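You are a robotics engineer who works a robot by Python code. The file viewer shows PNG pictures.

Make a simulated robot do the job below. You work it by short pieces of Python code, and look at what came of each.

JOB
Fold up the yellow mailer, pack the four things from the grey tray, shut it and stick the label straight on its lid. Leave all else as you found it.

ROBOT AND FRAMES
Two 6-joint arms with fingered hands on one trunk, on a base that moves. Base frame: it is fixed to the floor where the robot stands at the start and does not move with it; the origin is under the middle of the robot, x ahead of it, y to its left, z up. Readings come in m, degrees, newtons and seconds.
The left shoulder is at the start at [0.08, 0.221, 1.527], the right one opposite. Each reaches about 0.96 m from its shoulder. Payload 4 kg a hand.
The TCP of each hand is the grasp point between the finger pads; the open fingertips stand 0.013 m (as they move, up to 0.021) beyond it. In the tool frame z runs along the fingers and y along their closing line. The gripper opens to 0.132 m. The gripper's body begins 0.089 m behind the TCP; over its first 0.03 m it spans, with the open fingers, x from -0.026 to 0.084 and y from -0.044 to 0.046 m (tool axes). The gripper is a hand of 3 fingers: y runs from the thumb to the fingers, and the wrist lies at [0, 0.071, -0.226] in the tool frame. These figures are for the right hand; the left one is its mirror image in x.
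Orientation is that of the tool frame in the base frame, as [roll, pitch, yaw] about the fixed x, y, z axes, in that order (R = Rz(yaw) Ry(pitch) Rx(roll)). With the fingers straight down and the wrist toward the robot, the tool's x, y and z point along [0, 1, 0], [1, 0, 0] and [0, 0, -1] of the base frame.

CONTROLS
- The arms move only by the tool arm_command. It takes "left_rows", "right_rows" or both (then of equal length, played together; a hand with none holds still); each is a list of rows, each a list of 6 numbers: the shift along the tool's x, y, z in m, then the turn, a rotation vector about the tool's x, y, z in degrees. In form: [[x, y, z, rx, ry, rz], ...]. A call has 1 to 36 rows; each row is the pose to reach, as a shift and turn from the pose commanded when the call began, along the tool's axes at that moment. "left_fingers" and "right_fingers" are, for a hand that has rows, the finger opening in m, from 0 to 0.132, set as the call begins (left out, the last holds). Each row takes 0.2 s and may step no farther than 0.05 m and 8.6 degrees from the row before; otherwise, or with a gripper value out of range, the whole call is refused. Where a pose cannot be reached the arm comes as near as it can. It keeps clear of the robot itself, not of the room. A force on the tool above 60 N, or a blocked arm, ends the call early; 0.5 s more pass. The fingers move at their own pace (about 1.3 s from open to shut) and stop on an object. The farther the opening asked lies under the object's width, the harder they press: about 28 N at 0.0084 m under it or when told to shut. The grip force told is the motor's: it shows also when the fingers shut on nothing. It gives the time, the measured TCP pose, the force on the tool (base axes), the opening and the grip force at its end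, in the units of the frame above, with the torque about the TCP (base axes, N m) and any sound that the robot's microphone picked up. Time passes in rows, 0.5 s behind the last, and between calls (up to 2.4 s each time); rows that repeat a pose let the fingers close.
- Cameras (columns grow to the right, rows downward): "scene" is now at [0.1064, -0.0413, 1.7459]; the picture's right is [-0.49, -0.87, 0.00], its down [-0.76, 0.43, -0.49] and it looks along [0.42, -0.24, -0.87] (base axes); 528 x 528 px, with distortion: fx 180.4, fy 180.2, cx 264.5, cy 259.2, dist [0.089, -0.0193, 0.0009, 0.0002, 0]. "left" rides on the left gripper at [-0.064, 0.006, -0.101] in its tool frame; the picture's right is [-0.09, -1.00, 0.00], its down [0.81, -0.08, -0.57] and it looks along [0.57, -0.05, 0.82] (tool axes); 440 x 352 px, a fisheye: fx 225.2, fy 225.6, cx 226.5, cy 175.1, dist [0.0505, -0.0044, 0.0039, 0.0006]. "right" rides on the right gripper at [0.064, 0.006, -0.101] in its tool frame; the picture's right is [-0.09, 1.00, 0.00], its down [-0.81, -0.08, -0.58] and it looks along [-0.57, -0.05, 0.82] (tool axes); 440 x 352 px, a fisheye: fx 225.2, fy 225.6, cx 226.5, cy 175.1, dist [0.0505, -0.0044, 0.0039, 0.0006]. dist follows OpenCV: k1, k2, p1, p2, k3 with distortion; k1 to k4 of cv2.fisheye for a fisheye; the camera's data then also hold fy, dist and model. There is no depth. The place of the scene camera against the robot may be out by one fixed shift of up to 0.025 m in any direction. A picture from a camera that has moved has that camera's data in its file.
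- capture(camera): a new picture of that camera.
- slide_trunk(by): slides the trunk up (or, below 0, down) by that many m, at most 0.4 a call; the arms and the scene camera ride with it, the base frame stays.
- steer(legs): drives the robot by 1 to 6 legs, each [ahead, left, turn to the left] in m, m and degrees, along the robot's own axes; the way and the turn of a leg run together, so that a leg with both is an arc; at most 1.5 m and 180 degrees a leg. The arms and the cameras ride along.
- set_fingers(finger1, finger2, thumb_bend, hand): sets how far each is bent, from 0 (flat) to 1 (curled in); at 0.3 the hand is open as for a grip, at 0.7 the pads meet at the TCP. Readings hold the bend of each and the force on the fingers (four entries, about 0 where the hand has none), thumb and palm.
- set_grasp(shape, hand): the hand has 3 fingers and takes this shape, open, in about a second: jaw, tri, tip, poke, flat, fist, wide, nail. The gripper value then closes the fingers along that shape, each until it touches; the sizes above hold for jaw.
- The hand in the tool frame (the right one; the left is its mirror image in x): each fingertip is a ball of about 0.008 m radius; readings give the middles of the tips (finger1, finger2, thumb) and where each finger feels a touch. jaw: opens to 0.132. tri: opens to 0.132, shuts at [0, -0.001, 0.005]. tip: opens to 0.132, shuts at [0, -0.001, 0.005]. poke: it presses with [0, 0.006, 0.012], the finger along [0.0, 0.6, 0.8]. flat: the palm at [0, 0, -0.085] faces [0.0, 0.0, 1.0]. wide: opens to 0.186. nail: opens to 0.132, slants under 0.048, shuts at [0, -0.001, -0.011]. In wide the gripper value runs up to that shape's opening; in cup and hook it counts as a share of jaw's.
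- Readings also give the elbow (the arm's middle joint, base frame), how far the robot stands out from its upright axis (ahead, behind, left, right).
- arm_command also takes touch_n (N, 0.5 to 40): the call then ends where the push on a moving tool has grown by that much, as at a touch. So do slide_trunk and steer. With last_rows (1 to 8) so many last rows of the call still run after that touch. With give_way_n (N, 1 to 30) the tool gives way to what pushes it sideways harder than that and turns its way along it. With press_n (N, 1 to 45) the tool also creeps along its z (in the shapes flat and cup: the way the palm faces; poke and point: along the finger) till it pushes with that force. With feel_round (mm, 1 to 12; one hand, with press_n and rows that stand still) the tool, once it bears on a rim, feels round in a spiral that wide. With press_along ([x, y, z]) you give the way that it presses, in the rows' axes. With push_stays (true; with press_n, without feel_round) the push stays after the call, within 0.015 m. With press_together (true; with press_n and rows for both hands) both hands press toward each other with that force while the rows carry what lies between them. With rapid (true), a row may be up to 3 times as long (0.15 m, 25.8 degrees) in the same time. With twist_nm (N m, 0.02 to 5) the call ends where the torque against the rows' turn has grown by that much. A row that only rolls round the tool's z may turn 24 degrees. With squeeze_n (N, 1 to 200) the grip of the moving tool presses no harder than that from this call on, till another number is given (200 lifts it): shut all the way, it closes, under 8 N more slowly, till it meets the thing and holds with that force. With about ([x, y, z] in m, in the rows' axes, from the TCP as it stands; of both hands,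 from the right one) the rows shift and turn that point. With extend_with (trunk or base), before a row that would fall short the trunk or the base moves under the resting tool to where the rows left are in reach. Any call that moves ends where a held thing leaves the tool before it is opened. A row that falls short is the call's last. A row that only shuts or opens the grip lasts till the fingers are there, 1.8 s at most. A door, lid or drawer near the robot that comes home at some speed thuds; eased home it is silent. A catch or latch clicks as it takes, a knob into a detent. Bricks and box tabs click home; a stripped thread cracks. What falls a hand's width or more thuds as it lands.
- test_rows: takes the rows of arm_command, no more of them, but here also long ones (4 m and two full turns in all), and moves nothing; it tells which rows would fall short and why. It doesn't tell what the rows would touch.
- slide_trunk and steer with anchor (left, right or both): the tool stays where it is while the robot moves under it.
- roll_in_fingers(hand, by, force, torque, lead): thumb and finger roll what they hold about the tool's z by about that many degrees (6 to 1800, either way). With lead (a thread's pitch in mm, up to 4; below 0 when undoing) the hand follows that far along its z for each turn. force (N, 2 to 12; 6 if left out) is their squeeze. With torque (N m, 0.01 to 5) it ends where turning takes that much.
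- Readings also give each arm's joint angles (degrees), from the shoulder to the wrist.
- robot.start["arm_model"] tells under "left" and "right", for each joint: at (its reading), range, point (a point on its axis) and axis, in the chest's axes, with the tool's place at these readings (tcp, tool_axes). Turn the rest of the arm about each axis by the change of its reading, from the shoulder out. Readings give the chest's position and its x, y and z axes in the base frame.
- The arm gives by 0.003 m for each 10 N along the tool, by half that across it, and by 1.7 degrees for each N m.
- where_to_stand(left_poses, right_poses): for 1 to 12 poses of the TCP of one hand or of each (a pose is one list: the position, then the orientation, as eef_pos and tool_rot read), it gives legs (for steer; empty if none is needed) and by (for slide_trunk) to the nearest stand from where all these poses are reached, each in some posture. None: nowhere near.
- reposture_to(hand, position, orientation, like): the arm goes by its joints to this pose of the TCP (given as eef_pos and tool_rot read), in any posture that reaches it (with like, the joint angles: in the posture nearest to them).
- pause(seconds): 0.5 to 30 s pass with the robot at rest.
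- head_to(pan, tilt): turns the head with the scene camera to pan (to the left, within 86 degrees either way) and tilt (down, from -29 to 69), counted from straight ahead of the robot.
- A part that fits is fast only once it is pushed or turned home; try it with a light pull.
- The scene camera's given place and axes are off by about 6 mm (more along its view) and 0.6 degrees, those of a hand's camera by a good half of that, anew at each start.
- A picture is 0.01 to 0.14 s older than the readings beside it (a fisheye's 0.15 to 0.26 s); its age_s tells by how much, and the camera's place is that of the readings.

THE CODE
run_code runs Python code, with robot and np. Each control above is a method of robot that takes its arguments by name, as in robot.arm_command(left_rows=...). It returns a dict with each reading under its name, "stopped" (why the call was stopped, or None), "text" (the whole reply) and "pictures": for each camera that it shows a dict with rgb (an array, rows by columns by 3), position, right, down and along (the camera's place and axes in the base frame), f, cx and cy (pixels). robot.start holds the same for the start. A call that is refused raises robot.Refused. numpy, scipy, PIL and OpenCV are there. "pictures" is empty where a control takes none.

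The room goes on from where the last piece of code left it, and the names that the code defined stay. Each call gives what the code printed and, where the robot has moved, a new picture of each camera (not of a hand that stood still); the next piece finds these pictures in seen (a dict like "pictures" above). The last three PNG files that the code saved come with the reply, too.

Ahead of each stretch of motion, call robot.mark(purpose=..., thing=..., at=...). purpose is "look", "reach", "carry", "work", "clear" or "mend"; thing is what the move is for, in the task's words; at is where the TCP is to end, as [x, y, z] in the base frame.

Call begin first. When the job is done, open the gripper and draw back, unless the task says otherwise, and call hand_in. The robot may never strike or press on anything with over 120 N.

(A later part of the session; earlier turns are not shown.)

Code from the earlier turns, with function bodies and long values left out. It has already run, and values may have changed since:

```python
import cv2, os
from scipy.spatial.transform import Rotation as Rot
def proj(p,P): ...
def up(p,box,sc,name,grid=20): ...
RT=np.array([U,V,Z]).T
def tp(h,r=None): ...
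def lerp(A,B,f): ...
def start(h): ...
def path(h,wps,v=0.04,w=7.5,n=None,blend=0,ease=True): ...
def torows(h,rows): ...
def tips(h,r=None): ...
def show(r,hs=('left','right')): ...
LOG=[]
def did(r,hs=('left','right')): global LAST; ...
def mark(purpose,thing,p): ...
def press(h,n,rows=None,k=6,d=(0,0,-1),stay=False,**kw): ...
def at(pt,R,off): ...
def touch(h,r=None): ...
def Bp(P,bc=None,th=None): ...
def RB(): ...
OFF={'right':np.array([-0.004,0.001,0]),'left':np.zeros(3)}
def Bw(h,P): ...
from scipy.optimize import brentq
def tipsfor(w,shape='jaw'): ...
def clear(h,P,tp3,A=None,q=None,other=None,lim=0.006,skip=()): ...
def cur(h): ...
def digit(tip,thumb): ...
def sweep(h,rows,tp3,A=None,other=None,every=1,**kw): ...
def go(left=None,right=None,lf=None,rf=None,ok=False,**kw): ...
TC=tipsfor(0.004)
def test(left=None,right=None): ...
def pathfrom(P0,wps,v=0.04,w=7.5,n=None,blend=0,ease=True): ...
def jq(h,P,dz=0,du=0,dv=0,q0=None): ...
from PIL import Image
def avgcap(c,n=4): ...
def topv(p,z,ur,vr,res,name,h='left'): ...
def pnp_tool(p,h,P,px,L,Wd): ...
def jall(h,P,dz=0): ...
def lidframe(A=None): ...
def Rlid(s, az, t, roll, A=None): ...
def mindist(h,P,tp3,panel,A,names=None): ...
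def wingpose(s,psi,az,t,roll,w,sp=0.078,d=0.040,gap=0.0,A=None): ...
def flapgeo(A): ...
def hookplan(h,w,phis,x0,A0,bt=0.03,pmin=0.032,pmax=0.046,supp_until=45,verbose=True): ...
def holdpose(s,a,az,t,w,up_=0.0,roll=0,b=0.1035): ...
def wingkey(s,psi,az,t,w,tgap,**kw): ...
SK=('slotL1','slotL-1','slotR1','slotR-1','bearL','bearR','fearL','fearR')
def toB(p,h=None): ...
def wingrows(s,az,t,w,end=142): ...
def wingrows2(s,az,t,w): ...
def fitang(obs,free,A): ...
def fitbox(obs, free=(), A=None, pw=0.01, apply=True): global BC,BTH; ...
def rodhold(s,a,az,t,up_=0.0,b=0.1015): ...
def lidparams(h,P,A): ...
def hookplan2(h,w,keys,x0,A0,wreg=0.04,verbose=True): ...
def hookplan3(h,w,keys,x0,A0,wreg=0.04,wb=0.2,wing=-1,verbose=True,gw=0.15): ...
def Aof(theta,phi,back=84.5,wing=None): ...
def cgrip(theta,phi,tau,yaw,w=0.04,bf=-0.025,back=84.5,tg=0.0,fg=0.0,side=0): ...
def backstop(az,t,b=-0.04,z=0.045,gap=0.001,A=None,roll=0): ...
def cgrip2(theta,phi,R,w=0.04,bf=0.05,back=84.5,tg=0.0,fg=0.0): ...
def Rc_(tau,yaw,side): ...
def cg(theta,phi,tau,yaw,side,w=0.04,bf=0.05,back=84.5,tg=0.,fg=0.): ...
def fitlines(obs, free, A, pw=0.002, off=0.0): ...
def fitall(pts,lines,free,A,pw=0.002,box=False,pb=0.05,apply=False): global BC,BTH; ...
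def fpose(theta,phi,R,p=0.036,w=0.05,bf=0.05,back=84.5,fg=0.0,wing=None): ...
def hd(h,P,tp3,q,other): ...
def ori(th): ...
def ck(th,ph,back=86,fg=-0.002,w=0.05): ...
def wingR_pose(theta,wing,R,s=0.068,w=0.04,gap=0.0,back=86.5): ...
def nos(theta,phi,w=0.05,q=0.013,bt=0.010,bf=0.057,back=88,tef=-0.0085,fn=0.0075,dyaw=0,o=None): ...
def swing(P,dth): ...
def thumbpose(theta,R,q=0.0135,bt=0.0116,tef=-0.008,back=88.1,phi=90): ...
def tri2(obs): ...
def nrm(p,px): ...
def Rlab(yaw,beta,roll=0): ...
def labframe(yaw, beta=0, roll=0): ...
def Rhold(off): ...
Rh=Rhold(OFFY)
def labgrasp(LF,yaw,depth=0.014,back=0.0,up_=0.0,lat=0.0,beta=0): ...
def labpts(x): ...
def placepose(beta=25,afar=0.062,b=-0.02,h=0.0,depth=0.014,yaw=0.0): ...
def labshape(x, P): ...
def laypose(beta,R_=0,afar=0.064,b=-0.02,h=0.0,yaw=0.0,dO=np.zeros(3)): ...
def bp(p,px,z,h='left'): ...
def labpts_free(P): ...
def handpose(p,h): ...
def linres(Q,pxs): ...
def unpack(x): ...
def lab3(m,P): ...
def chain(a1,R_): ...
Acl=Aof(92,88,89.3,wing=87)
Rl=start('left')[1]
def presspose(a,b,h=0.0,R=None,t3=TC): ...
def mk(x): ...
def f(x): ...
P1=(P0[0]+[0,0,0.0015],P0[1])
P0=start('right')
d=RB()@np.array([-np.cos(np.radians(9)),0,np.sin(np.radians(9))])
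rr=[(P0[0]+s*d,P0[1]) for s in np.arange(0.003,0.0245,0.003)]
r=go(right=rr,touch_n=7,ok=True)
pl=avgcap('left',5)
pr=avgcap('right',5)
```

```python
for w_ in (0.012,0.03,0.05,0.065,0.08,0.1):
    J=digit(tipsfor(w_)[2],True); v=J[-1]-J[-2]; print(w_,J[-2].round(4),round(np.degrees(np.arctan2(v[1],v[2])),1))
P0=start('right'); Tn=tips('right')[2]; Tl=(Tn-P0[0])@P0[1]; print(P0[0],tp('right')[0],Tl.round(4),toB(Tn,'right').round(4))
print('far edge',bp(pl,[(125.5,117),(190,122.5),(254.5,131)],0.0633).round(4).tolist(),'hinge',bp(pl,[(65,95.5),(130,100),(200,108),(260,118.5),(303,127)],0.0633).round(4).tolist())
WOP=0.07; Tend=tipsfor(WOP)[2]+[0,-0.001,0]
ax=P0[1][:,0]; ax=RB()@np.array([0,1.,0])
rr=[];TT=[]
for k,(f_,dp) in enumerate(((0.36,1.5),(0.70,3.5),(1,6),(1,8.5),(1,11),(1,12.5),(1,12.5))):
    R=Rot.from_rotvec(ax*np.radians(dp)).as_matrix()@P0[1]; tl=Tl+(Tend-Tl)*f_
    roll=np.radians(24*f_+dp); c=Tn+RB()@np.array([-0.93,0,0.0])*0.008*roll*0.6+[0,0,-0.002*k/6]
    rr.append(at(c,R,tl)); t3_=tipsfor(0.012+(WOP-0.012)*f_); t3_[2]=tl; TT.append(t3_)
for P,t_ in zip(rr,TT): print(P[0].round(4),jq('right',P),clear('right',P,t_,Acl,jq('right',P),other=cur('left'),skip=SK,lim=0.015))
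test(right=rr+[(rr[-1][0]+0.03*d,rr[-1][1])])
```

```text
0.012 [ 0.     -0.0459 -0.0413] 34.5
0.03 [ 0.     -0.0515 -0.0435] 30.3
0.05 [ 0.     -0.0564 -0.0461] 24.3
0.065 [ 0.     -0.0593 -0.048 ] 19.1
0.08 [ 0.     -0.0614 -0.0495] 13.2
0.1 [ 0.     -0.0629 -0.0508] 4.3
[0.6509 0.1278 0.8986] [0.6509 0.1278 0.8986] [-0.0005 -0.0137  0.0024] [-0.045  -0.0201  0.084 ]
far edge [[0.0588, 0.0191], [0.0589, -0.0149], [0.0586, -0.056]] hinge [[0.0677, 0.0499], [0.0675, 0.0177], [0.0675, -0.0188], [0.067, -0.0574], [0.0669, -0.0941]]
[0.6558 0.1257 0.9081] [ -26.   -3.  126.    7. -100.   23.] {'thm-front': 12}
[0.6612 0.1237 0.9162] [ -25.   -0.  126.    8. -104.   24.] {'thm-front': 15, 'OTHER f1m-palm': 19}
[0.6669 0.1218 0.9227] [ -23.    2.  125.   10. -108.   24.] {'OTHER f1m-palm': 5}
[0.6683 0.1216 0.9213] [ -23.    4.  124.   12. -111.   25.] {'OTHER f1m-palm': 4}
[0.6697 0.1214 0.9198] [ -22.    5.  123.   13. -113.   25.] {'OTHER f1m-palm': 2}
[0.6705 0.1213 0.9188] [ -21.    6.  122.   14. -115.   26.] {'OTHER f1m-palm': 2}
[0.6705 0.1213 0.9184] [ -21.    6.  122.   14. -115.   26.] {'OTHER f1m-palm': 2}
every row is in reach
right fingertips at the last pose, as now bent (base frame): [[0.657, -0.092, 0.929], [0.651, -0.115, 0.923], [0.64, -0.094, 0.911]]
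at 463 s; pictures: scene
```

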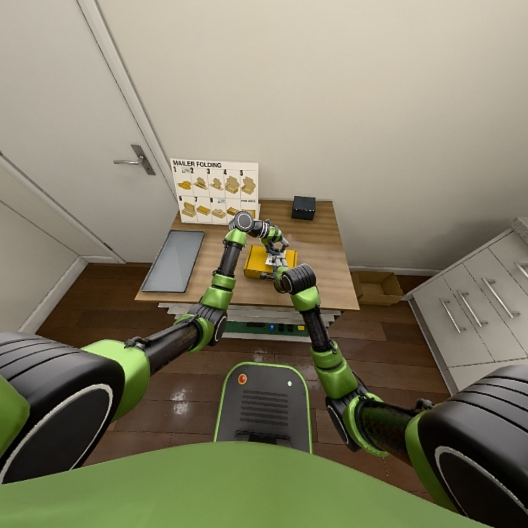

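```python
D=[]
for r_ in LOG:
    for h in ('left','right'):
        try:
            if r_.get(h+'_shape') in ('jaw','wide'): D.append((r_[h+'_bend'][2],*r_[h+'_fingertips'][2][1:],r_[h+'_shape']=='jaw'))
        except Exception as e: pass
D=np.array(D); print(len(D))
for b_ in np.unique(D[:,0]): 
    s=D[D[:,0]==b_]; print(b_,len(s),s[:,1].mean().round(4),s[:,2].mean().round(4),s[:,3].mean().round(1))
```

```text
345
0.09 1 -0.1038 -0.0154 0.0
0.23 1 -0.1014 -0.014 0.0
0.24 1 -0.101 -0.0125 0.0
0.3 12 -0.0792 0.0019 0.3
0.31 10 -0.0827 -0.0007 0.0
0.32 3 -0.0813 -0.0011 0.0
0.33 4 -0.07 0.0041 0.0
0.34 15 -0.0689 0.0044 0.0
0.35 5 -0.0681 0.0036 0.0
0.37 4 -0.0619 0.0048 0.0
0.39 2 -0.06 0.0036 0.0
0.4 1 -0.0609 0.0034 0.0
0.41 10 -0.056 0.004 0.5
0.42 7 -0.0557 0.004 0.4
0.43 2 -0.0524 0.0057 1.0
0.44 6 -0.0519 0.0037 1.0
0.45 6 -0.0506 0.004 0.3
0.46 6 -0.0492 0.0041 0.2
0.47 1 -0.0453 0.0047 1.0
0.48 20 -0.0454 0.0045 0.4
0.5 13 -0.0421 0.0042 0.9
0.51 4 -0.0403 0.0036 0.0
0.52 2 -0.0388 0.0047 0.0
0.53 5 -0.0369 0.0038 0.0
0.54 4 -0.0347 0.004 0.0
0.55 23 -0.0338 0.0037 0.0
0.56 1 -0.0322 0.0046 0.0
0.57 5 -0.0301 0.0045 0.2
0.58 16 -0.0288 0.004 0.4
0.59 4 -0.0269 0.0036 1.0
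0.61 2 -0.0249 0.0042 0.0
0.62 1 -0.0206 0.0033 1.0
0.63 1 -0.0178 0.0033 0.0
0.64 1 -0.0193 0.0038 1.0
0.65 3 -0.0134 0.0013 0.7
0.66 4 -0.0132 0.0026 1.0
0.67 15 -0.0116 0.0023 0.7
0.68 66 -0.0113 0.0044 1.0
0.69 51 -0.0112 0.0044 0.4
0.72 5 -0.0054 0.0032 1.0
0.73 2 -0.0065 0.0021 1.0
at 463 s; pictures: none, as the robot has not moved
```

```python
P0=start('right'); Tn=tips('right')[2]; Tl=np.array([-0.0003,-0.0137,0.0028]); Tn=P0[0]+P0[1]@Tl; tb=toB(Tn,'right')
ea,eb_,ez=RB().T
R1=Rot.from_rotvec(eb_*np.radians(10)).as_matrix()@P0[1]
fx=brentq(lambda f_:(Rot.from_rotvec(ea*f_).as_matrix()@R1)[:,1]@eb_,-0.4,0.4); R1=Rot.from_rotvec(ea*fx).as_matrix()@R1; print('roll about a',np.degrees(fx))
Topen=np.array([0,-0.055,0.004]); cf_=Bw('right',[-0.0495,tb[1]+0.008*fx,0.0745])
P1=at(cf_,R1,Topen); c1=P1[0]+R1@Tl; print('tip now',tb.round(4),'tip after lift',toB(c1,'right').round(4),jq('right',P1))
rr=[]
for f_ in (0.1,0.3,0.5,0.7,0.9,1,1):
    R=lerp(P0,P1,f_)[1]; rr.append(at(Tn+(c1-Tn)*f_+0.003*np.sin(np.pi*f_)*np.array([0.7,0,-0.7])@RB().T,R,Tl))
tnow=np.array([[0.0123,0.0088,0.0043],[-0.0126,0.0092,0.0041],Tl]); topen=tnow.copy(); topen[2]=Topen
sweep('right',rr,tnow,Acl,other=cur('left'),skip=SK,lim=0.008)
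print(clear('right',P1,topen,Acl,jq('right',P1),other=cur('left'),skip=SK,lim=0.02))
dpull=RB()@np.array([-np.cos(np.radians(14)),0,np.sin(np.radians(14))])
test(right=rr+[(P1[0]+0.035*dpull,R1)]); print(jq('right',(P1[0]+0.035*dpull,R1)))
J=digit(Topen,True); print('link pitch',np.degrees(np.arcsin((R1@(J[-1]-J[-2]))[2]/np.linalg.norm(J[-1]-J[-2]))))
```

```text
roll about a -7.575712006159835
tip now [-0.0448 -0.0198  0.0838] tip after lift [-0.0232 -0.0214  0.1064] None
right rows 7 err 0.0134 margin 0 jump 4 q end [ -26.    8.  121.    5. -115.   24.]
    3 {'OTHER f1m-palm': 27}
    4 {'OTHER f1m-palm': 19}
    5 {'OTHER f1m-palm': 16}
    6 {'OTHER f1m-palm': 16}
{'thm-front': 11, 'tht-front': 13, 'thm-lid': 11, 'tht-lid': 8, 'thm-flap': 10, 'tht-flap': 9, 'OTHER f1m-palm': 16}
right hand would fall short: row 8 (row 8: joint 5 at its end (1 is at the shoulder); short by 0.03 m and 1.0 degrees; the last pose is in reach with the trunk moved by 0.05 m; with extend_with the robot looks for a place from which the rows are in reach)
right fingertips at the last pose, as now bent (base frame): [[0.658, -0.087, 0.933], [0.652, -0.11, 0.931], [0.641, -0.092, 0.917]]
None
link pitch -32.038347323750564
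at 463 s; pictures: scene
```

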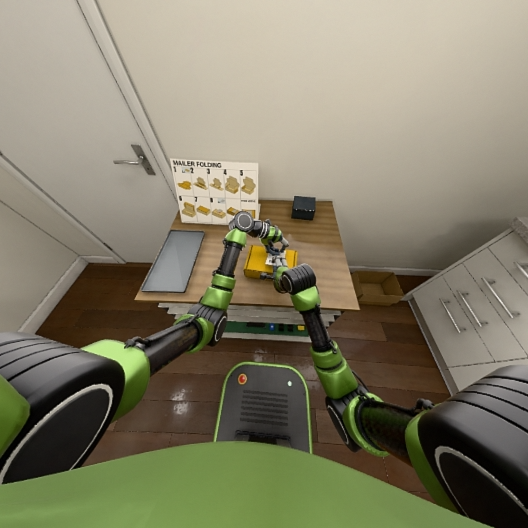

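```python
R1=Rot.from_rotvec(eb_*np.radians(6.5)).as_matrix()@P0[1]
fx=brentq(lambda f_:(Rot.from_rotvec(ea*f_).as_matrix()@R1)[:,1]@eb_,-0.4,0.4); R1=Rot.from_rotvec(ea*fx).as_matrix()@R1
Topen=np.array([0,-0.058,0.0038]); cf_=Bw('right',[-0.0465,tb[1]+0.008*fx,0.073])
P1=at(cf_,R1,Topen); c1=P1[0]+R1@Tl; print('tip after lift',toB(c1,'right').round(4),jq('right',P1),jq('right',(P1[0]+0.03*dpull,R1)))
rr=[]
for f_ in (0.1,0.3,0.5,0.7,0.9,1):
    R=lerp(P0,P1,f_)[1]; rr.append(at(Tn+(c1-Tn)*f_+0.002*np.sin(np.pi*f_)*np.array([0.7,0,-0.7])@RB().T,R,Tl))
topen[2]=Topen; print(clear('right',P1,topen,Acl,jq('right',P1),other=cur('left'),skip=SK,lim=0.02))
t=robot.test_rows(right_rows=torows('right',rr+[(P1[0]+0.03*dpull,R1)]))['text']; print(t[:200]); assert 'every row is in reach' in t
mark('mend','label',P1[0])
r=go(right=rr); print(touch('right')); show(r,['left']); print(toB(tips('right')[2],'right').round(4))
```

```text
tip after lift [-0.0202 -0.0213  0.1087] [ -26.    6.  122.    3. -113.   23.] None
{'thm-front': 11, 'tht-front': 15, 'thm-lid': 9, 'tht-lid': 7, 'thm-flap': 9, 'tht-flap': 10, 'OTHER f1m-palm': 16}
every row is in reach
right fingertips at the last pose, as now bent (base frame): [[0.664, -0.09, 0.935], [0.659, -0.113, 0.933], [0.648, -0.095, 0.918]]
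t 464.9 stopped: None
  > right joints allow a turn about the tool's z of: [140.0, -10.0]
  right p [0.6763 0.1227 0.9223] z [ 0.79  0.14 -0.59] y [ 0.6  -0.07  0.79] F [0.7 1.6 0.2] w 0.0114 ff [0.3, 0.1, 0.0, 0.0, 0.3, 0.0] q [ -26.    6.  122.    3. -113.   23.]
     tips [[0.684, 0.1339, 0.9294], [0.686, 0.1101, 0.9254], [0.6705, 0.1237, 0.9089]]
[([0.6799, 0.135, 0.9228], [0.012, 0.0017, 0.0043]), None, ([0.6783, 0.1227, 0.9105], [-0.0018, -0.0082, 0.0085])]
t 464.9 stopped: None
  > right joints allow a turn about the tool's z of: [140.0, -10.0]
  left p [0.7327 0.1116 0.8826] z [ 0.11 -0.36 -0.93] y [-0.03  0.93 -0.37] F [-1.  -2.  18.3] w 0.0033 ff [4.8, 14.0, 0.0, 0.0, 0.0, 0.0] q [-12.  22.  92.  56. -85. 114.]
     tips [[0.7448, 0.121, 0.8747], [0.7204, 0.1185, 0.8729], [0.7333, 0.0996, 0.8827]]
[-0.0202 -0.0234  0.1071]
at 465 s; pictures: scene, right
```

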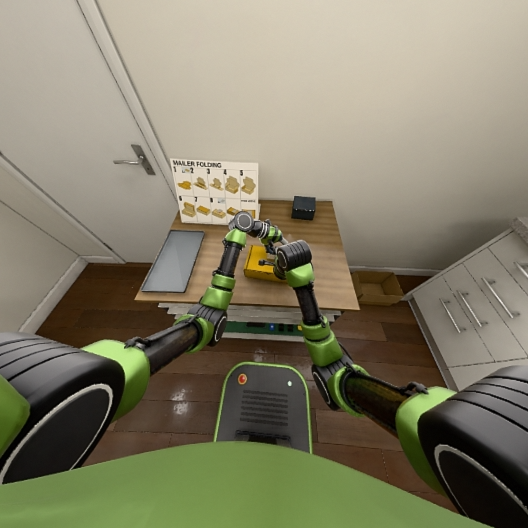

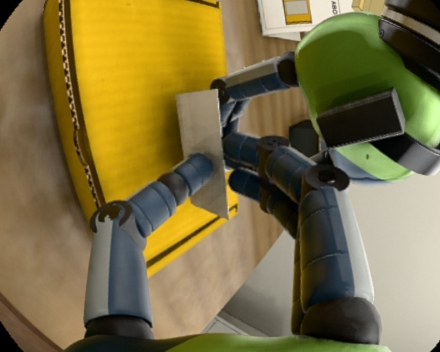

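```python
pl=avgcap('left',5); pr=avgcap('right',5)
up(pl,(60,70,340,330),3.6,'l.png'); up(pr,(130,50,300,250),5,'r.png')
print(handpose(pr,'right')[0],P1[0], (handpose(pr,'right')[1][:,1]@eb_).round(3))
```

```text
[0.674  0.1214 0.9219] [0.6767 0.1247 0.9229] 0.002
at 465 s; pictures: l.png, r.png
```

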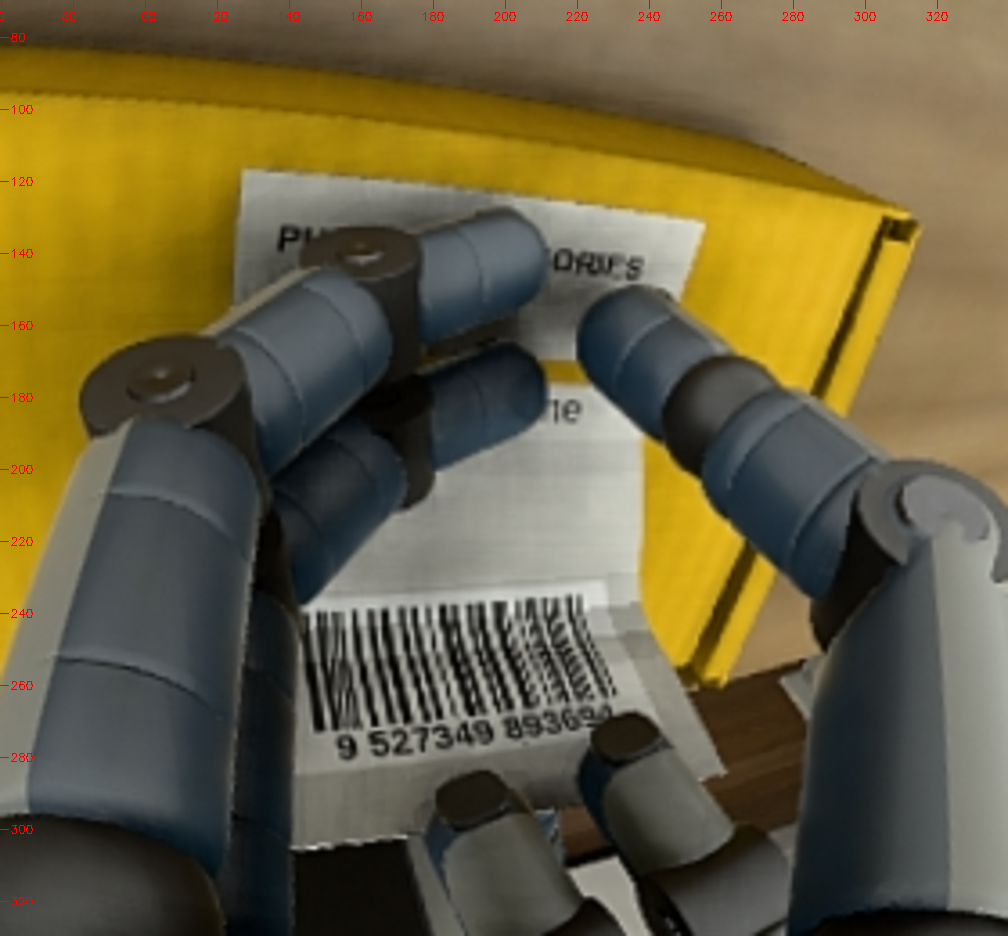

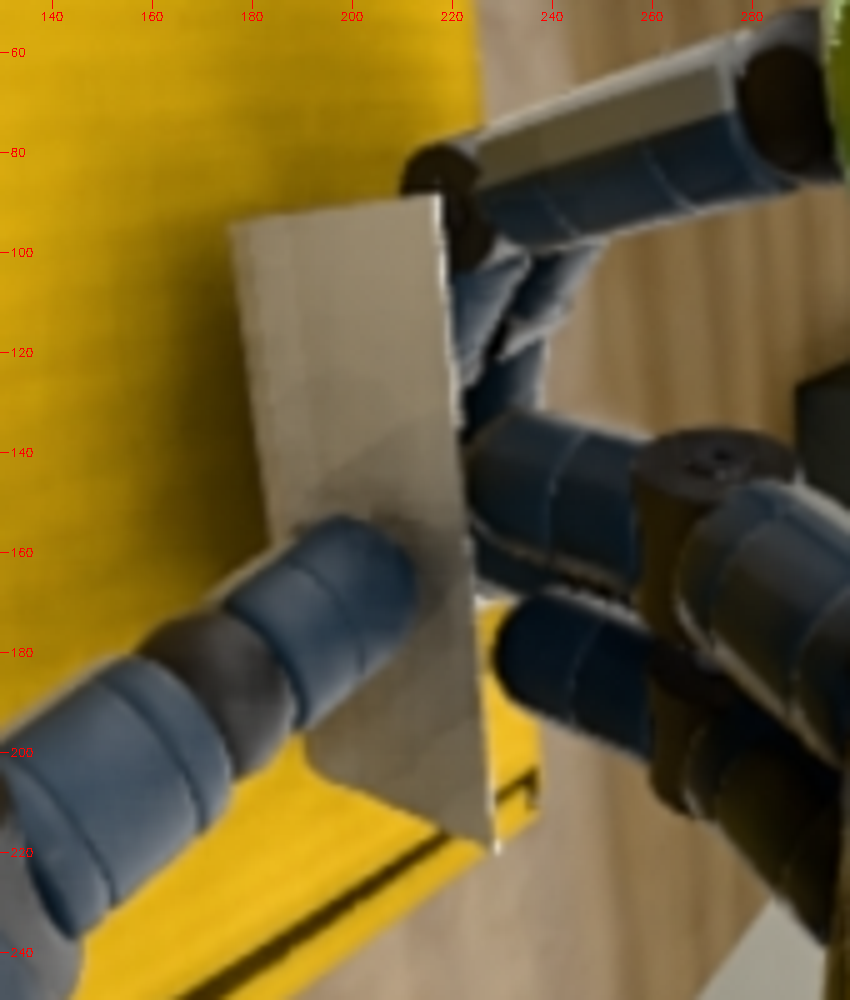

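```python
mark('mend','label',tp('right')[0])
r=did(robot.set_fingers(thumb_bend=0.40,hand='right')); print(touch('right')); print(toB(tips('right')[2],'right').round(4)); print([l for l in r['text'].split('\n') if 'right_f' in l.lower() or 'right_bend' in l.lower()])
```

```text
t 466.6 stopped: None
  left p [0.7327 0.1116 0.8826] z [ 0.1  -0.36 -0.93] y [-0.03  0.93 -0.36] F [-1.6 -1.7 16.6] w 0.0031 ff [2.5, 14.5, 0.0, 0.1, 0.0, 0.1] q [-12.  22.  92.  56. -85. 114.]
     tips [[0.7448, 0.121, 0.8747], [0.7204, 0.1185, 0.8729], [0.7333, 0.0996, 0.8827]]
  right p [0.6765 0.1225 0.9222] z [ 0.79  0.14 -0.59] y [ 0.6  -0.07  0.79] F [ 0.1 -0.3  0.1] w 0.0431 ff [0.1, 0.0, 0.0, 0.0, 0.1, 0.0] q [ -26.    6.  122.    3. -113.   23.]
     tips [[0.6841, 0.1338, 0.9293], [0.6862, 0.11, 0.9253], [0.6531, 0.1267, 0.8803]]
[]
[-0.0378 -0.0226  0.0786]
['right_ft_torque: [-0.01, -0.01, -0.02]', 'right_finger_force: 0.1', 'right_bend: [0.7, 0.69, 0.4]', 'right_finger forces: [0.1, 0.0, 0.0, 0.0, 0.1, 0.0]', 'right_fingertips: [[0.0116, 0.0094, 0.0035], [-0.0126, 0.0092, 0.0041], [-0.0003, -0.0477, 0.0067]]']
at 467 s; pictures: scene, right
```

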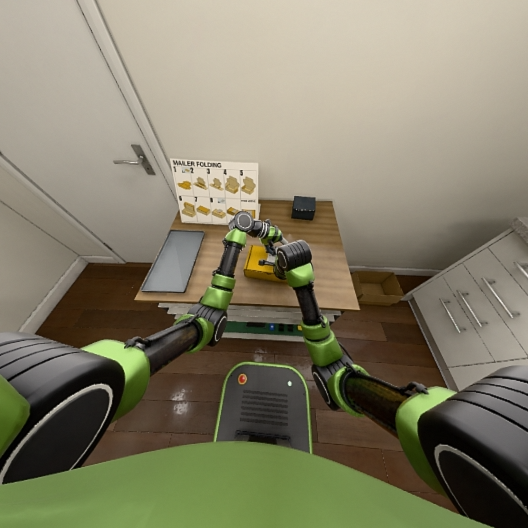

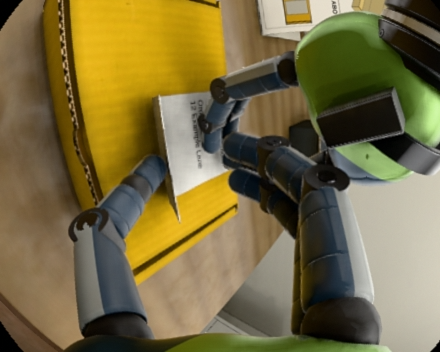

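```python
pl=avgcap('left',5); pr=avgcap('right',5)
up(pl,(60,70,340,330),3.6,'l.png'); up(pr,(40,20,300,290),3.8,'r.png')
```

```text
at 467 s; pictures: l.png, r.png
```

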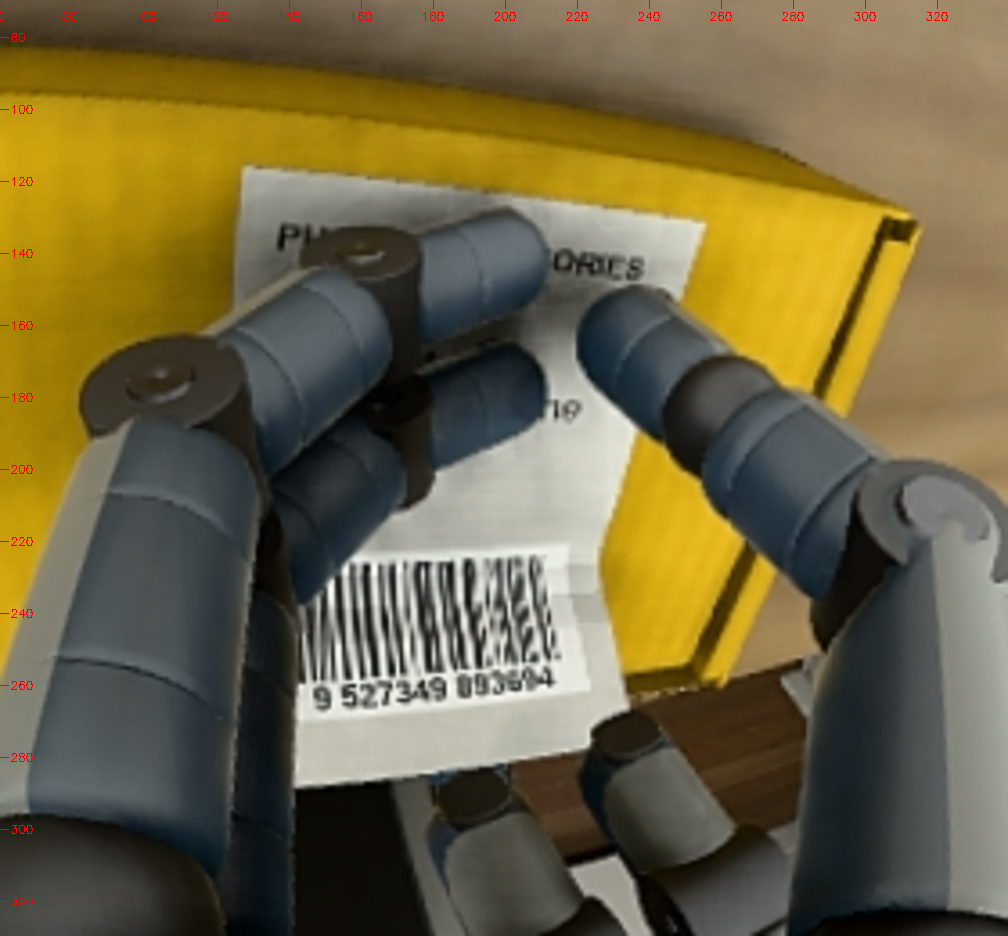

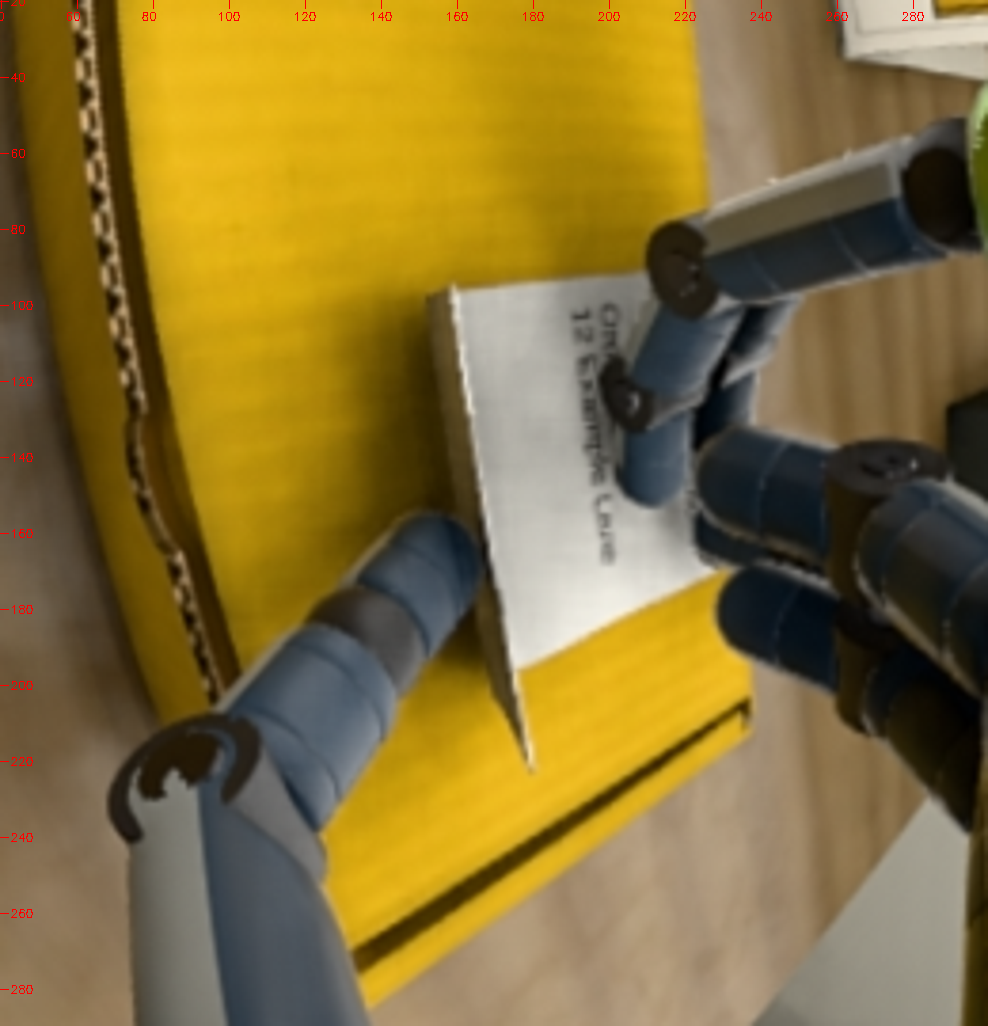

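```python
P0=start('right'); dd=RB()@np.array([-np.cos(np.radians(5)),0,np.sin(np.radians(5))])
rr=[]
for s in np.arange(0.004,0.0365,0.004):
    R=Rot.from_rotvec(-eb_*np.radians(2.5*s/0.036)).as_matrix()@P0[1]; tl=np.array([-0.0003,-0.0477,0.0067]); rr.append(at(P0[0]+P0[1]@tl+s*dd,R,tl))
topen[2]=tl; sweep('right',rr,topen,Acl,skip=SK,lim=0.006)
mark('clear','label',rr[-1][0])
r=go(right=rr,touch_n=3.5,ok=True); print(touch('right')); show(r,['left']); print(toB(tips('right')[2],'right').round(4))
```

```text
right rows 9 err 0.0000 margin 2 jump 1 q end [ -30.    1.  129.    1. -112.   25.]
t 469.1 stopped: None
  > right joints allow a turn about the tool's z of: [130.0, -20.0]
  right p [0.6384 0.1281 0.9273] z [ 0.82  0.14 -0.56] y [ 0.57 -0.07  0.82] F [ 0.8  0.7 -0.2] w 0.0537 ff [0.1, 0.0, 0.0, 0.0, 0.1, 0.0] q [ -30.    1.  128.    0. -112.   26.]
     tips [[0.6458, 0.1394, 0.9346], [0.6479, 0.1155, 0.9308], [0.6086, 0.1334, 0.8769]]
[]
t 469.1 stopped: None
  > right joints allow a turn about the tool's z of: [130.0, -20.0]
  left p [0.7328 0.1115 0.8825] z [ 0.1  -0.36 -0.93] y [-0.03  0.93 -0.36] F [-1.2 -2.8 17.4] w 0.0035 ff [0.0, 17.1, 0.0, 0.0, 0.1, 0.0] q [-12.  22.  92.  56. -85. 114.]
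     tips [[0.7451, 0.119, 0.8743], [0.7205, 0.1185, 0.8728], [0.7335, 0.0996, 0.8826]]
[-0.0827 -0.0213  0.0752]
at 469 s; pictures: scene, right
```

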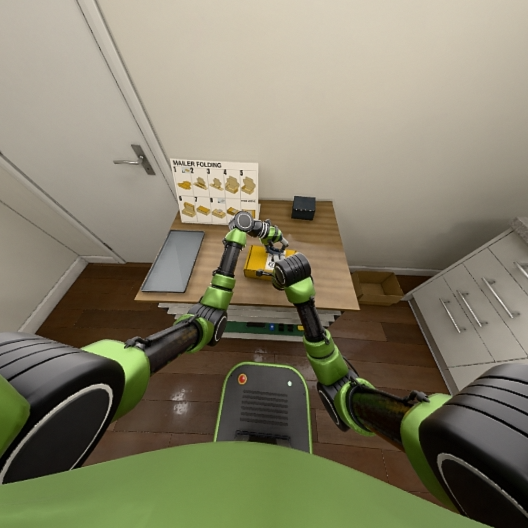

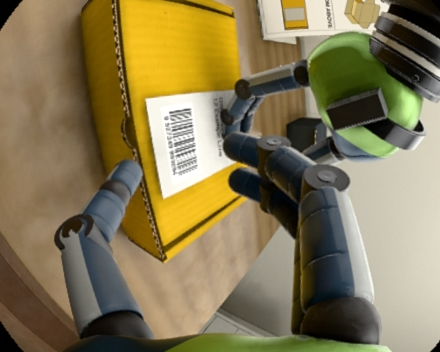

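```python
pl=avgcap('left',5); pr=avgcap('right',5)
up(pl,(60,70,340,330),3.6,'l.png'); up(pr,(40,20,300,290),3.8,'r.png')
```

```text
at 469 s; pictures: l.png, r.png
```

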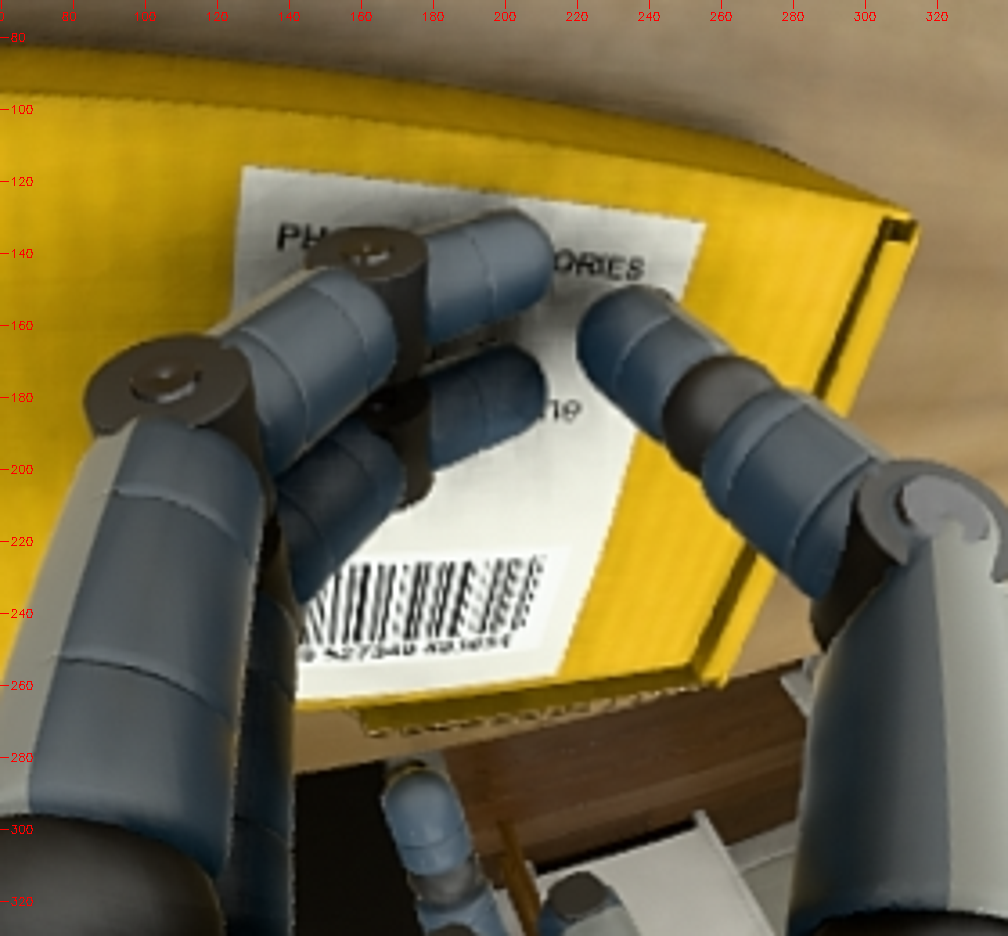

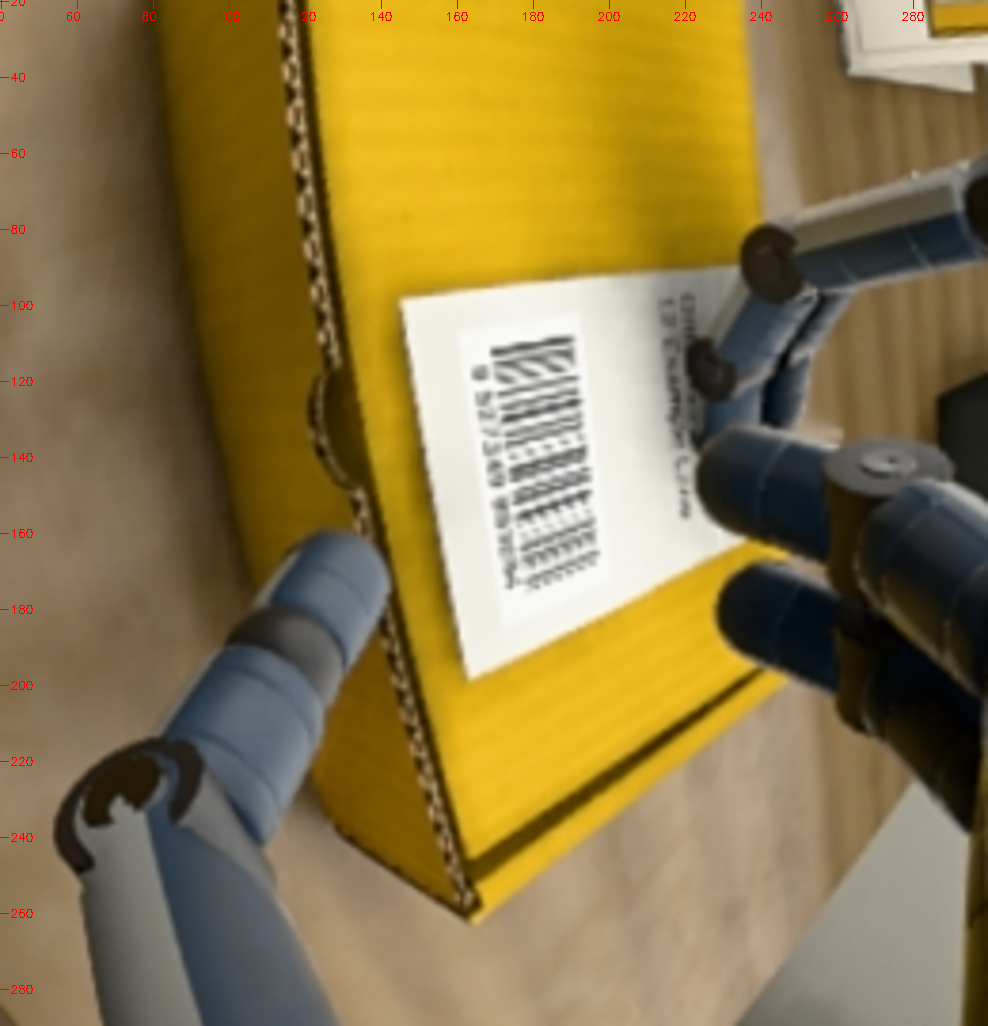

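```python
P0=start('right'); Prest=(np.array([0.62,-0.09,0.97]),labframe(-18,14)@Rh)
W=[(P0[0]+[-0.018,-0.03,0.012],lerp(P0,Prest,0.2)[1]),Prest]
rr=path('right',W,v=0.03,blend=8)
sweep('right',rr,tipsfor(0.09),Acl,other=cur('left'),skip=SK,lim=0.01)
t=robot.test_rows(right_rows=torows('right',rr))['text']; print(t[:150]); assert 'every row is in reach' in t
print('label R',bp(pr,[(145,98),(163,198.5)],0.0592,'right').round(4).tolist(),'lid front',bp(pr,[(122,40),(130,100),(145,180),(163,246)],0.0584,'right').round(4).tolist())
mark('clear','mailer',Prest[0])
r=go(right=rr,rf=0.09,squeeze_n=200); show(r,['left'])
```

```text
right rows 9 err 0.0000 margin 4 jump 8 q end [ 18. -17. 141.  23. -92. -21.]
    0 {'OTHER f1t-palm': 25}
every row is in reach
right fingertips at the last pose, as now bent (base frame): [[0.562, -0.284, 0.979], [0.559, -0.307, 0.977], [0.547, -0.286, 0.
label R [[-0.0498, 0.0197], [-0.0507, -0.0582]] lid front [[-0.0617, 0.0615], [-0.0616, 0.02], [-0.0623, -0.0379], [-0.062, -0.0988]]
t 471.5 stopped: None
  > right joints allow a turn about the tool's z of: [140.0, -130.0]
  right p [ 0.6197 -0.089   0.9711] z [ 0.95  0.22 -0.21] y [ 0.23 -0.07  0.97] F [ 0.   0.2 -0.2] w 0.0888 ff [0.0, 0.1, 0.0, 0.1, 0.0, 0.0] q [ 18. -17. 141.  23. -92. -21.]
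     tips [[0.6334, -0.0799, 1.0224], [0.6391, -0.1025, 1.0206], [0.6116, -0.0847, 0.9184]]
t 471.5 stopped: None
  > right joints allow a turn about the tool's z of: [140.0, -130.0]
  left p [0.7328 0.1112 0.8826] z [ 0.1  -0.36 -0.93] y [-0.03  0.93 -0.36] F [-1.8 -2.3 17.6] w 0.0035 ff [0.0, 17.2, 0.1, 0.0, 0.0, 0.0] q [-12.  22.  92.  56. -85. 114.]
     tips [[0.7451, 0.1187, 0.8744], [0.7205, 0.1181, 0.8729], [0.7335, 0.0993, 0.8827]]
at 472 s; pictures: scene, right
```

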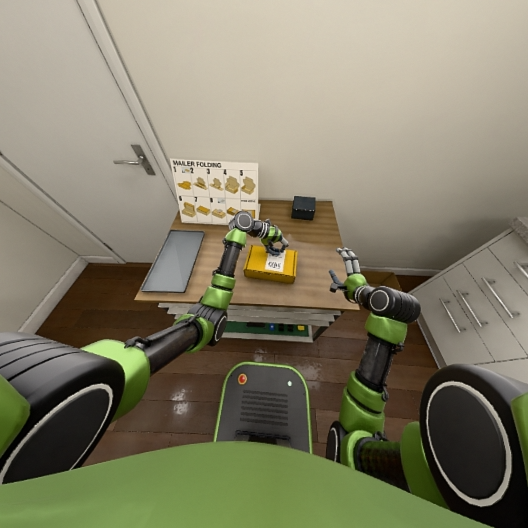

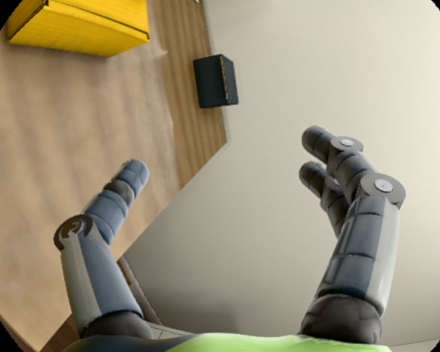

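```python
f2=toB(tips('left')[1],'left'); print(f2.round(4),toB(tips('left')[0],'left').round(4))
pl0=avgcap('left',4)
def wipe(pts,v=0.007,dz0=0.0,n=8,blend=4,lead=0):
    p,R=start('left'); c=toB(tips('left')[1],'left')
    W=[(p+RB()@np.array([a-c[0],b-c[1],(a-c[0])*0.037+dz0]),R) for a,b in pts]
    P0=(p+[0,0,dz0],R); rows=[P0]*lead+pathfrom(P0,W,v=v,blend=blend)
    return rows
rows=wipe([(0.031,-0.046)],v=0.006,dz0=0.0028,lead=1); print(len(rows))
mark('work','label',rows[-1][0])
r=press('left',8,rows=rows,stay=True); print(touch('left')); print(toB(tips('left')[1],'left').round(4))
```

```text
[ 0.0274 -0.0238  0.0689] [ 0.0518 -0.0203  0.0703]
6
t 473.4 stopped: None
  > left joints allow a turn about the tool's z of: [50.0, -50.0]
  left p [0.7346 0.0918 0.8882] z [ 0.1  -0.35 -0.93] y [-0.03  0.94 -0.35] F [-0.   1.5  6.6] w 0.0032 ff [0.0, 6.3, 0.1, 0.0, 0.0, 0.0] q [-14.  23.  91.  54. -84. 116.]
     tips [[0.7468, 0.0994, 0.8801], [0.7236, 0.1046, 0.8737], [0.7352, 0.0798, 0.8881]]
[None, ([0.7202, 0.0998, 0.8647], [0.0158, 0.0162, 0.0176]), None]
[ 0.0322 -0.0369  0.0696]
at 473 s; pictures: scene, left
```

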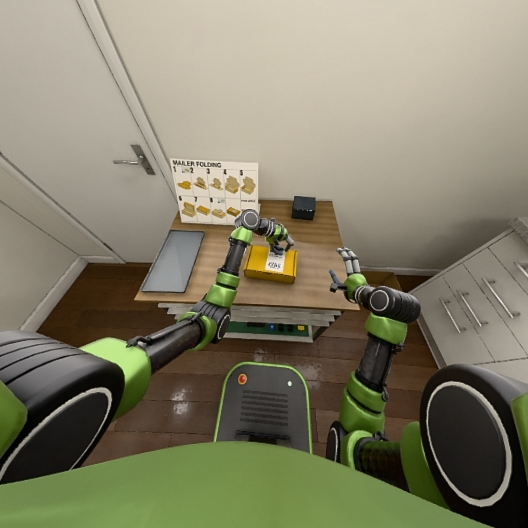

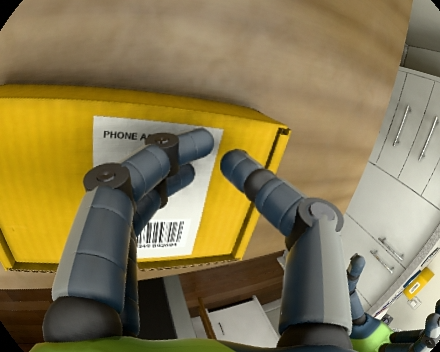

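```python
pl=avgcap('left',5)
im=up(pl,None,2.5,'l.png')
Q=np.array([[0.0588,0.0191,0.0633],[0.0586,-0.056,0.0633],[-0.053,-0.056,0.059],[-0.053,0.0191,0.059],[0.0672,-0.0965,0.0633],[0.0672,0.0965,0.0633],[-0.062,-0.0965,0.0584],[-0.062,0.0965,0.0584]])
for q in proj(pl,(Bp(Q)+OFF['left'])@RT.T): cv2.circle(im,(int((q[0]+.5)*2.5),int((q[1]+.5)*2.5)),3,(255,0,0),-1)
Image.fromarray(im).save('l.png')
```

```text
at 473 s; pictures: l.png
```

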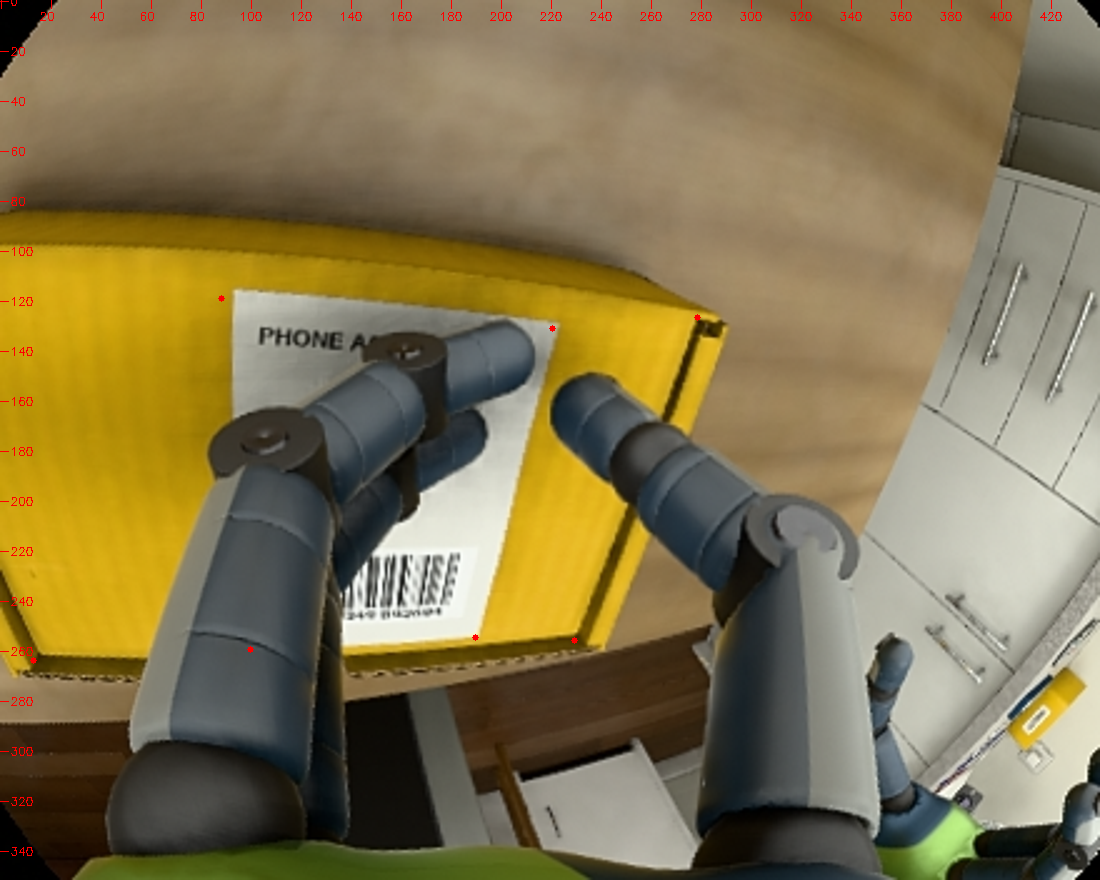

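```python
LQ=np.vstack([bp(pl,[(92.5,115.5),(223.5,128.3)],0.063),bp(pl,[(191.5,254)],0.0592)]); print(LQ.round(4).tolist())
print('hinge',bp(pl,[(30,97.5),(100,100),(180,108),(240,117),(275,125)],0.0633).round(4).tolist())
bc_=(LQ[0,1]+LQ[1,1])/2; af_=(LQ[0,0]+LQ[1,0])/2; print(bc_,af_)
Rl3=Rot.from_rotvec(RB()@np.array([0,-1.,0])*np.radians(4)).as_matrix()@Rl
def dab(a,b,n=15):
    Pd=presspose(a,b+0.003,0.0,Rl3); p,R=tp('left'); p0=start('left')
    W=[(p+[0,0,0.009],lerp((p,R),Pd,0.2)[1]),(Pd[0]+[0,0,0.009],Rl3),Pd]
    mark('work','label',Pd[0]-[0,0,0.004])
    go(left=path('left',W,v=0.016,blend=3),ok=True,quiet=True)
    r=press('left',n,k=4,quiet=True)
    print('dab',a,b,'ff',r['left_finger forces'][:2],'F',r['left_wrist_force'],[None if t is None else toB(np.array(t[0]),'left').round(4).tolist() for t in touch('left')])
h1=af_-0.074
dab(round(h1,4),round(bc_-0.025,4))
```

```text
[[0.0607, 0.0168], [0.0605, -0.0576], [-0.0524, -0.0574]]
hinge [[0.0688, 0.051], [0.0692, 0.0133], [0.0691, -0.0292], [0.069, -0.0663], [0.0678, -0.0933]]
-0.020381257938144454 0.060596237445076105
dab -0.0134 -0.0454 ff [3.7, 10.9] F [-0.7, 3.6, 14.4] [[-0.0052, -0.0482, 0.0586], [-0.0268, -0.0528, 0.0573], None]
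at 477 s; pictures: scene, left
```

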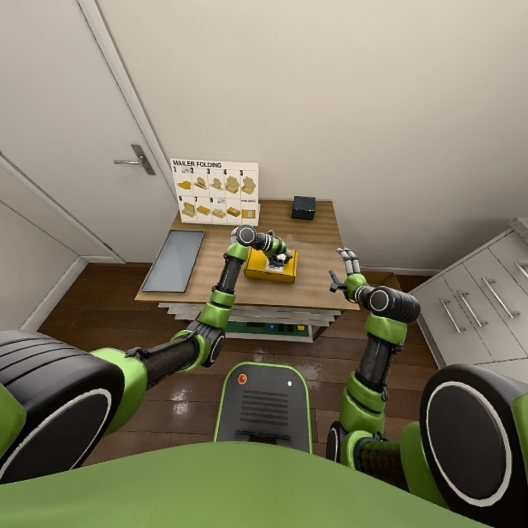

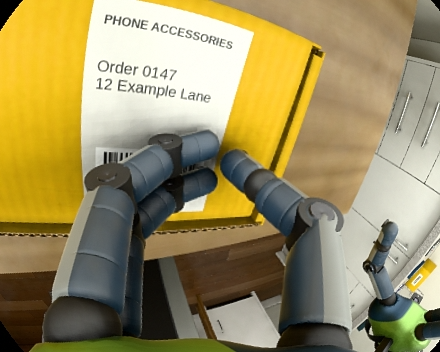

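```python
p,R=start('left'); c=p+R@TC[:2].mean(0)
Rl3=Rot.from_rotvec(RB()@np.array([0,-1.,0])*np.radians(1.5)).as_matrix()@Rl
Pk=at(c,Rl3,TC[:2].mean(0))
r=press('left',16,rows=[lerp((p,R),Pk,0.5),Pk,Pk],quiet=True); print(r['left_finger forces'][:2])
def dab(a,b,n=16):
    Pd=presspose(a+0.002,b+0.007,-0.001,Rl3); p,R=tp('left')
    W=[(p+[0,0,0.009],lerp((p,R),Pd,0.2)[1]),(Pd[0]+[0,0,0.009],Rl3),Pd]
    mark('work','label',Pd[0]-[0,0,0.004])
    go(left=path('left',W,v=0.016,blend=3),ok=True,quiet=True)
    r=press('left',n,k=4,quiet=True)
    print('dab',round(a,4),round(b,4),'ff',r['left_finger forces'][:2],'F',r['left_wrist_force'],[None if t is None else toB(np.array(t[0]),'left').round(4).tolist() for t in touch('left')])
    return r
r=dab(h1,bc_)
assert min(r['left_finger forces'][:2])>3.5
r=dab(h1,bc_+0.025)
assert min(r['left_finger forces'][:2])>3.5
r=dab(af_-0.019,bc_+0.025)
```

```text
[8.6, 8.7]
dab -0.0134 -0.0204 ff [3.9, 10.2] F [2.4, 3.5, 14.6] [[0.0015, -0.0152, 0.0586], [-0.0202, -0.0183, 0.0578], None]
dab -0.0134 0.0046 ff [7.0, 8.4] F [-0.5, 4.4, 15.5] [[0.002, 0.0094, 0.0606], [-0.0217, 0.0049, 0.059], None]
dab 0.0416 0.0046 ff [10.3, 6.7] F [-0.7, 2.8, 17.0] [[0.0559, 0.0091, 0.0615], [0.0352, 0.0046, 0.0609], None]
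at 488 s; pictures: scene, left
```

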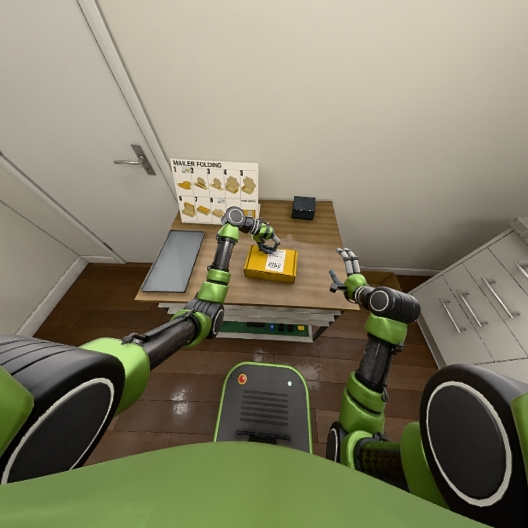

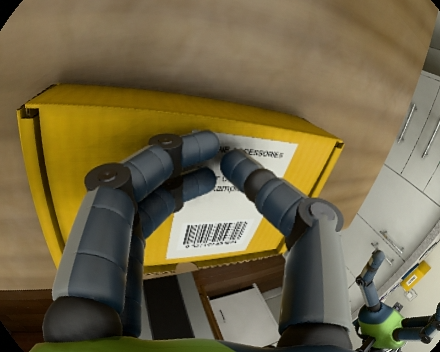

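```python
r=dab(af_-0.056-0.003,bc_-0.003)
r=dab(af_-0.094-0.003,bc_-0.003)
p,R=tp('left')
Pw=(Bw('left',[0.03,0.045,0.0638+0.013+0.085]),Rl)
mark('clear','label',Pw[0])
r=go(left=path('left',[(p+[0,0,0.02],R),Pw],v=0.025,blend=6),lf=0.09,ok=True)
```

```text
dab 0.0016 -0.0234 ff [7.7, 7.8] F [-0.6, 3.3, 14.8] [[0.0186, -0.0199, 0.06], [-0.0041, -0.024, 0.0589], None]
dab -0.0364 -0.0234 ff [9.9, 5.1] F [-0.5, 3.7, 14.8] [[-0.02, -0.0188, 0.0586], [-0.0434, -0.0248, 0.0574], None]
t 496.1 stopped: None
  > left joints allow a turn about the tool's z of: [20.0, -50.0]
  left p [0.7295 0.1872 0.9626] z [ 0.02 -0.34 -0.94] y [-0.06  0.94 -0.35] F [-0.5  0.   0.5] w 0.0893 ff [0.1, 0.0, 0.0, 0.0, 0.0, 0.0] q [  -3.   27.   99.   61. -101.  126.]
     tips [[0.7382, 0.2354, 0.9391], [0.7145, 0.2348, 0.9396], [0.7327, 0.1351, 0.9774]]
at 496 s; pictures: scene, left
```

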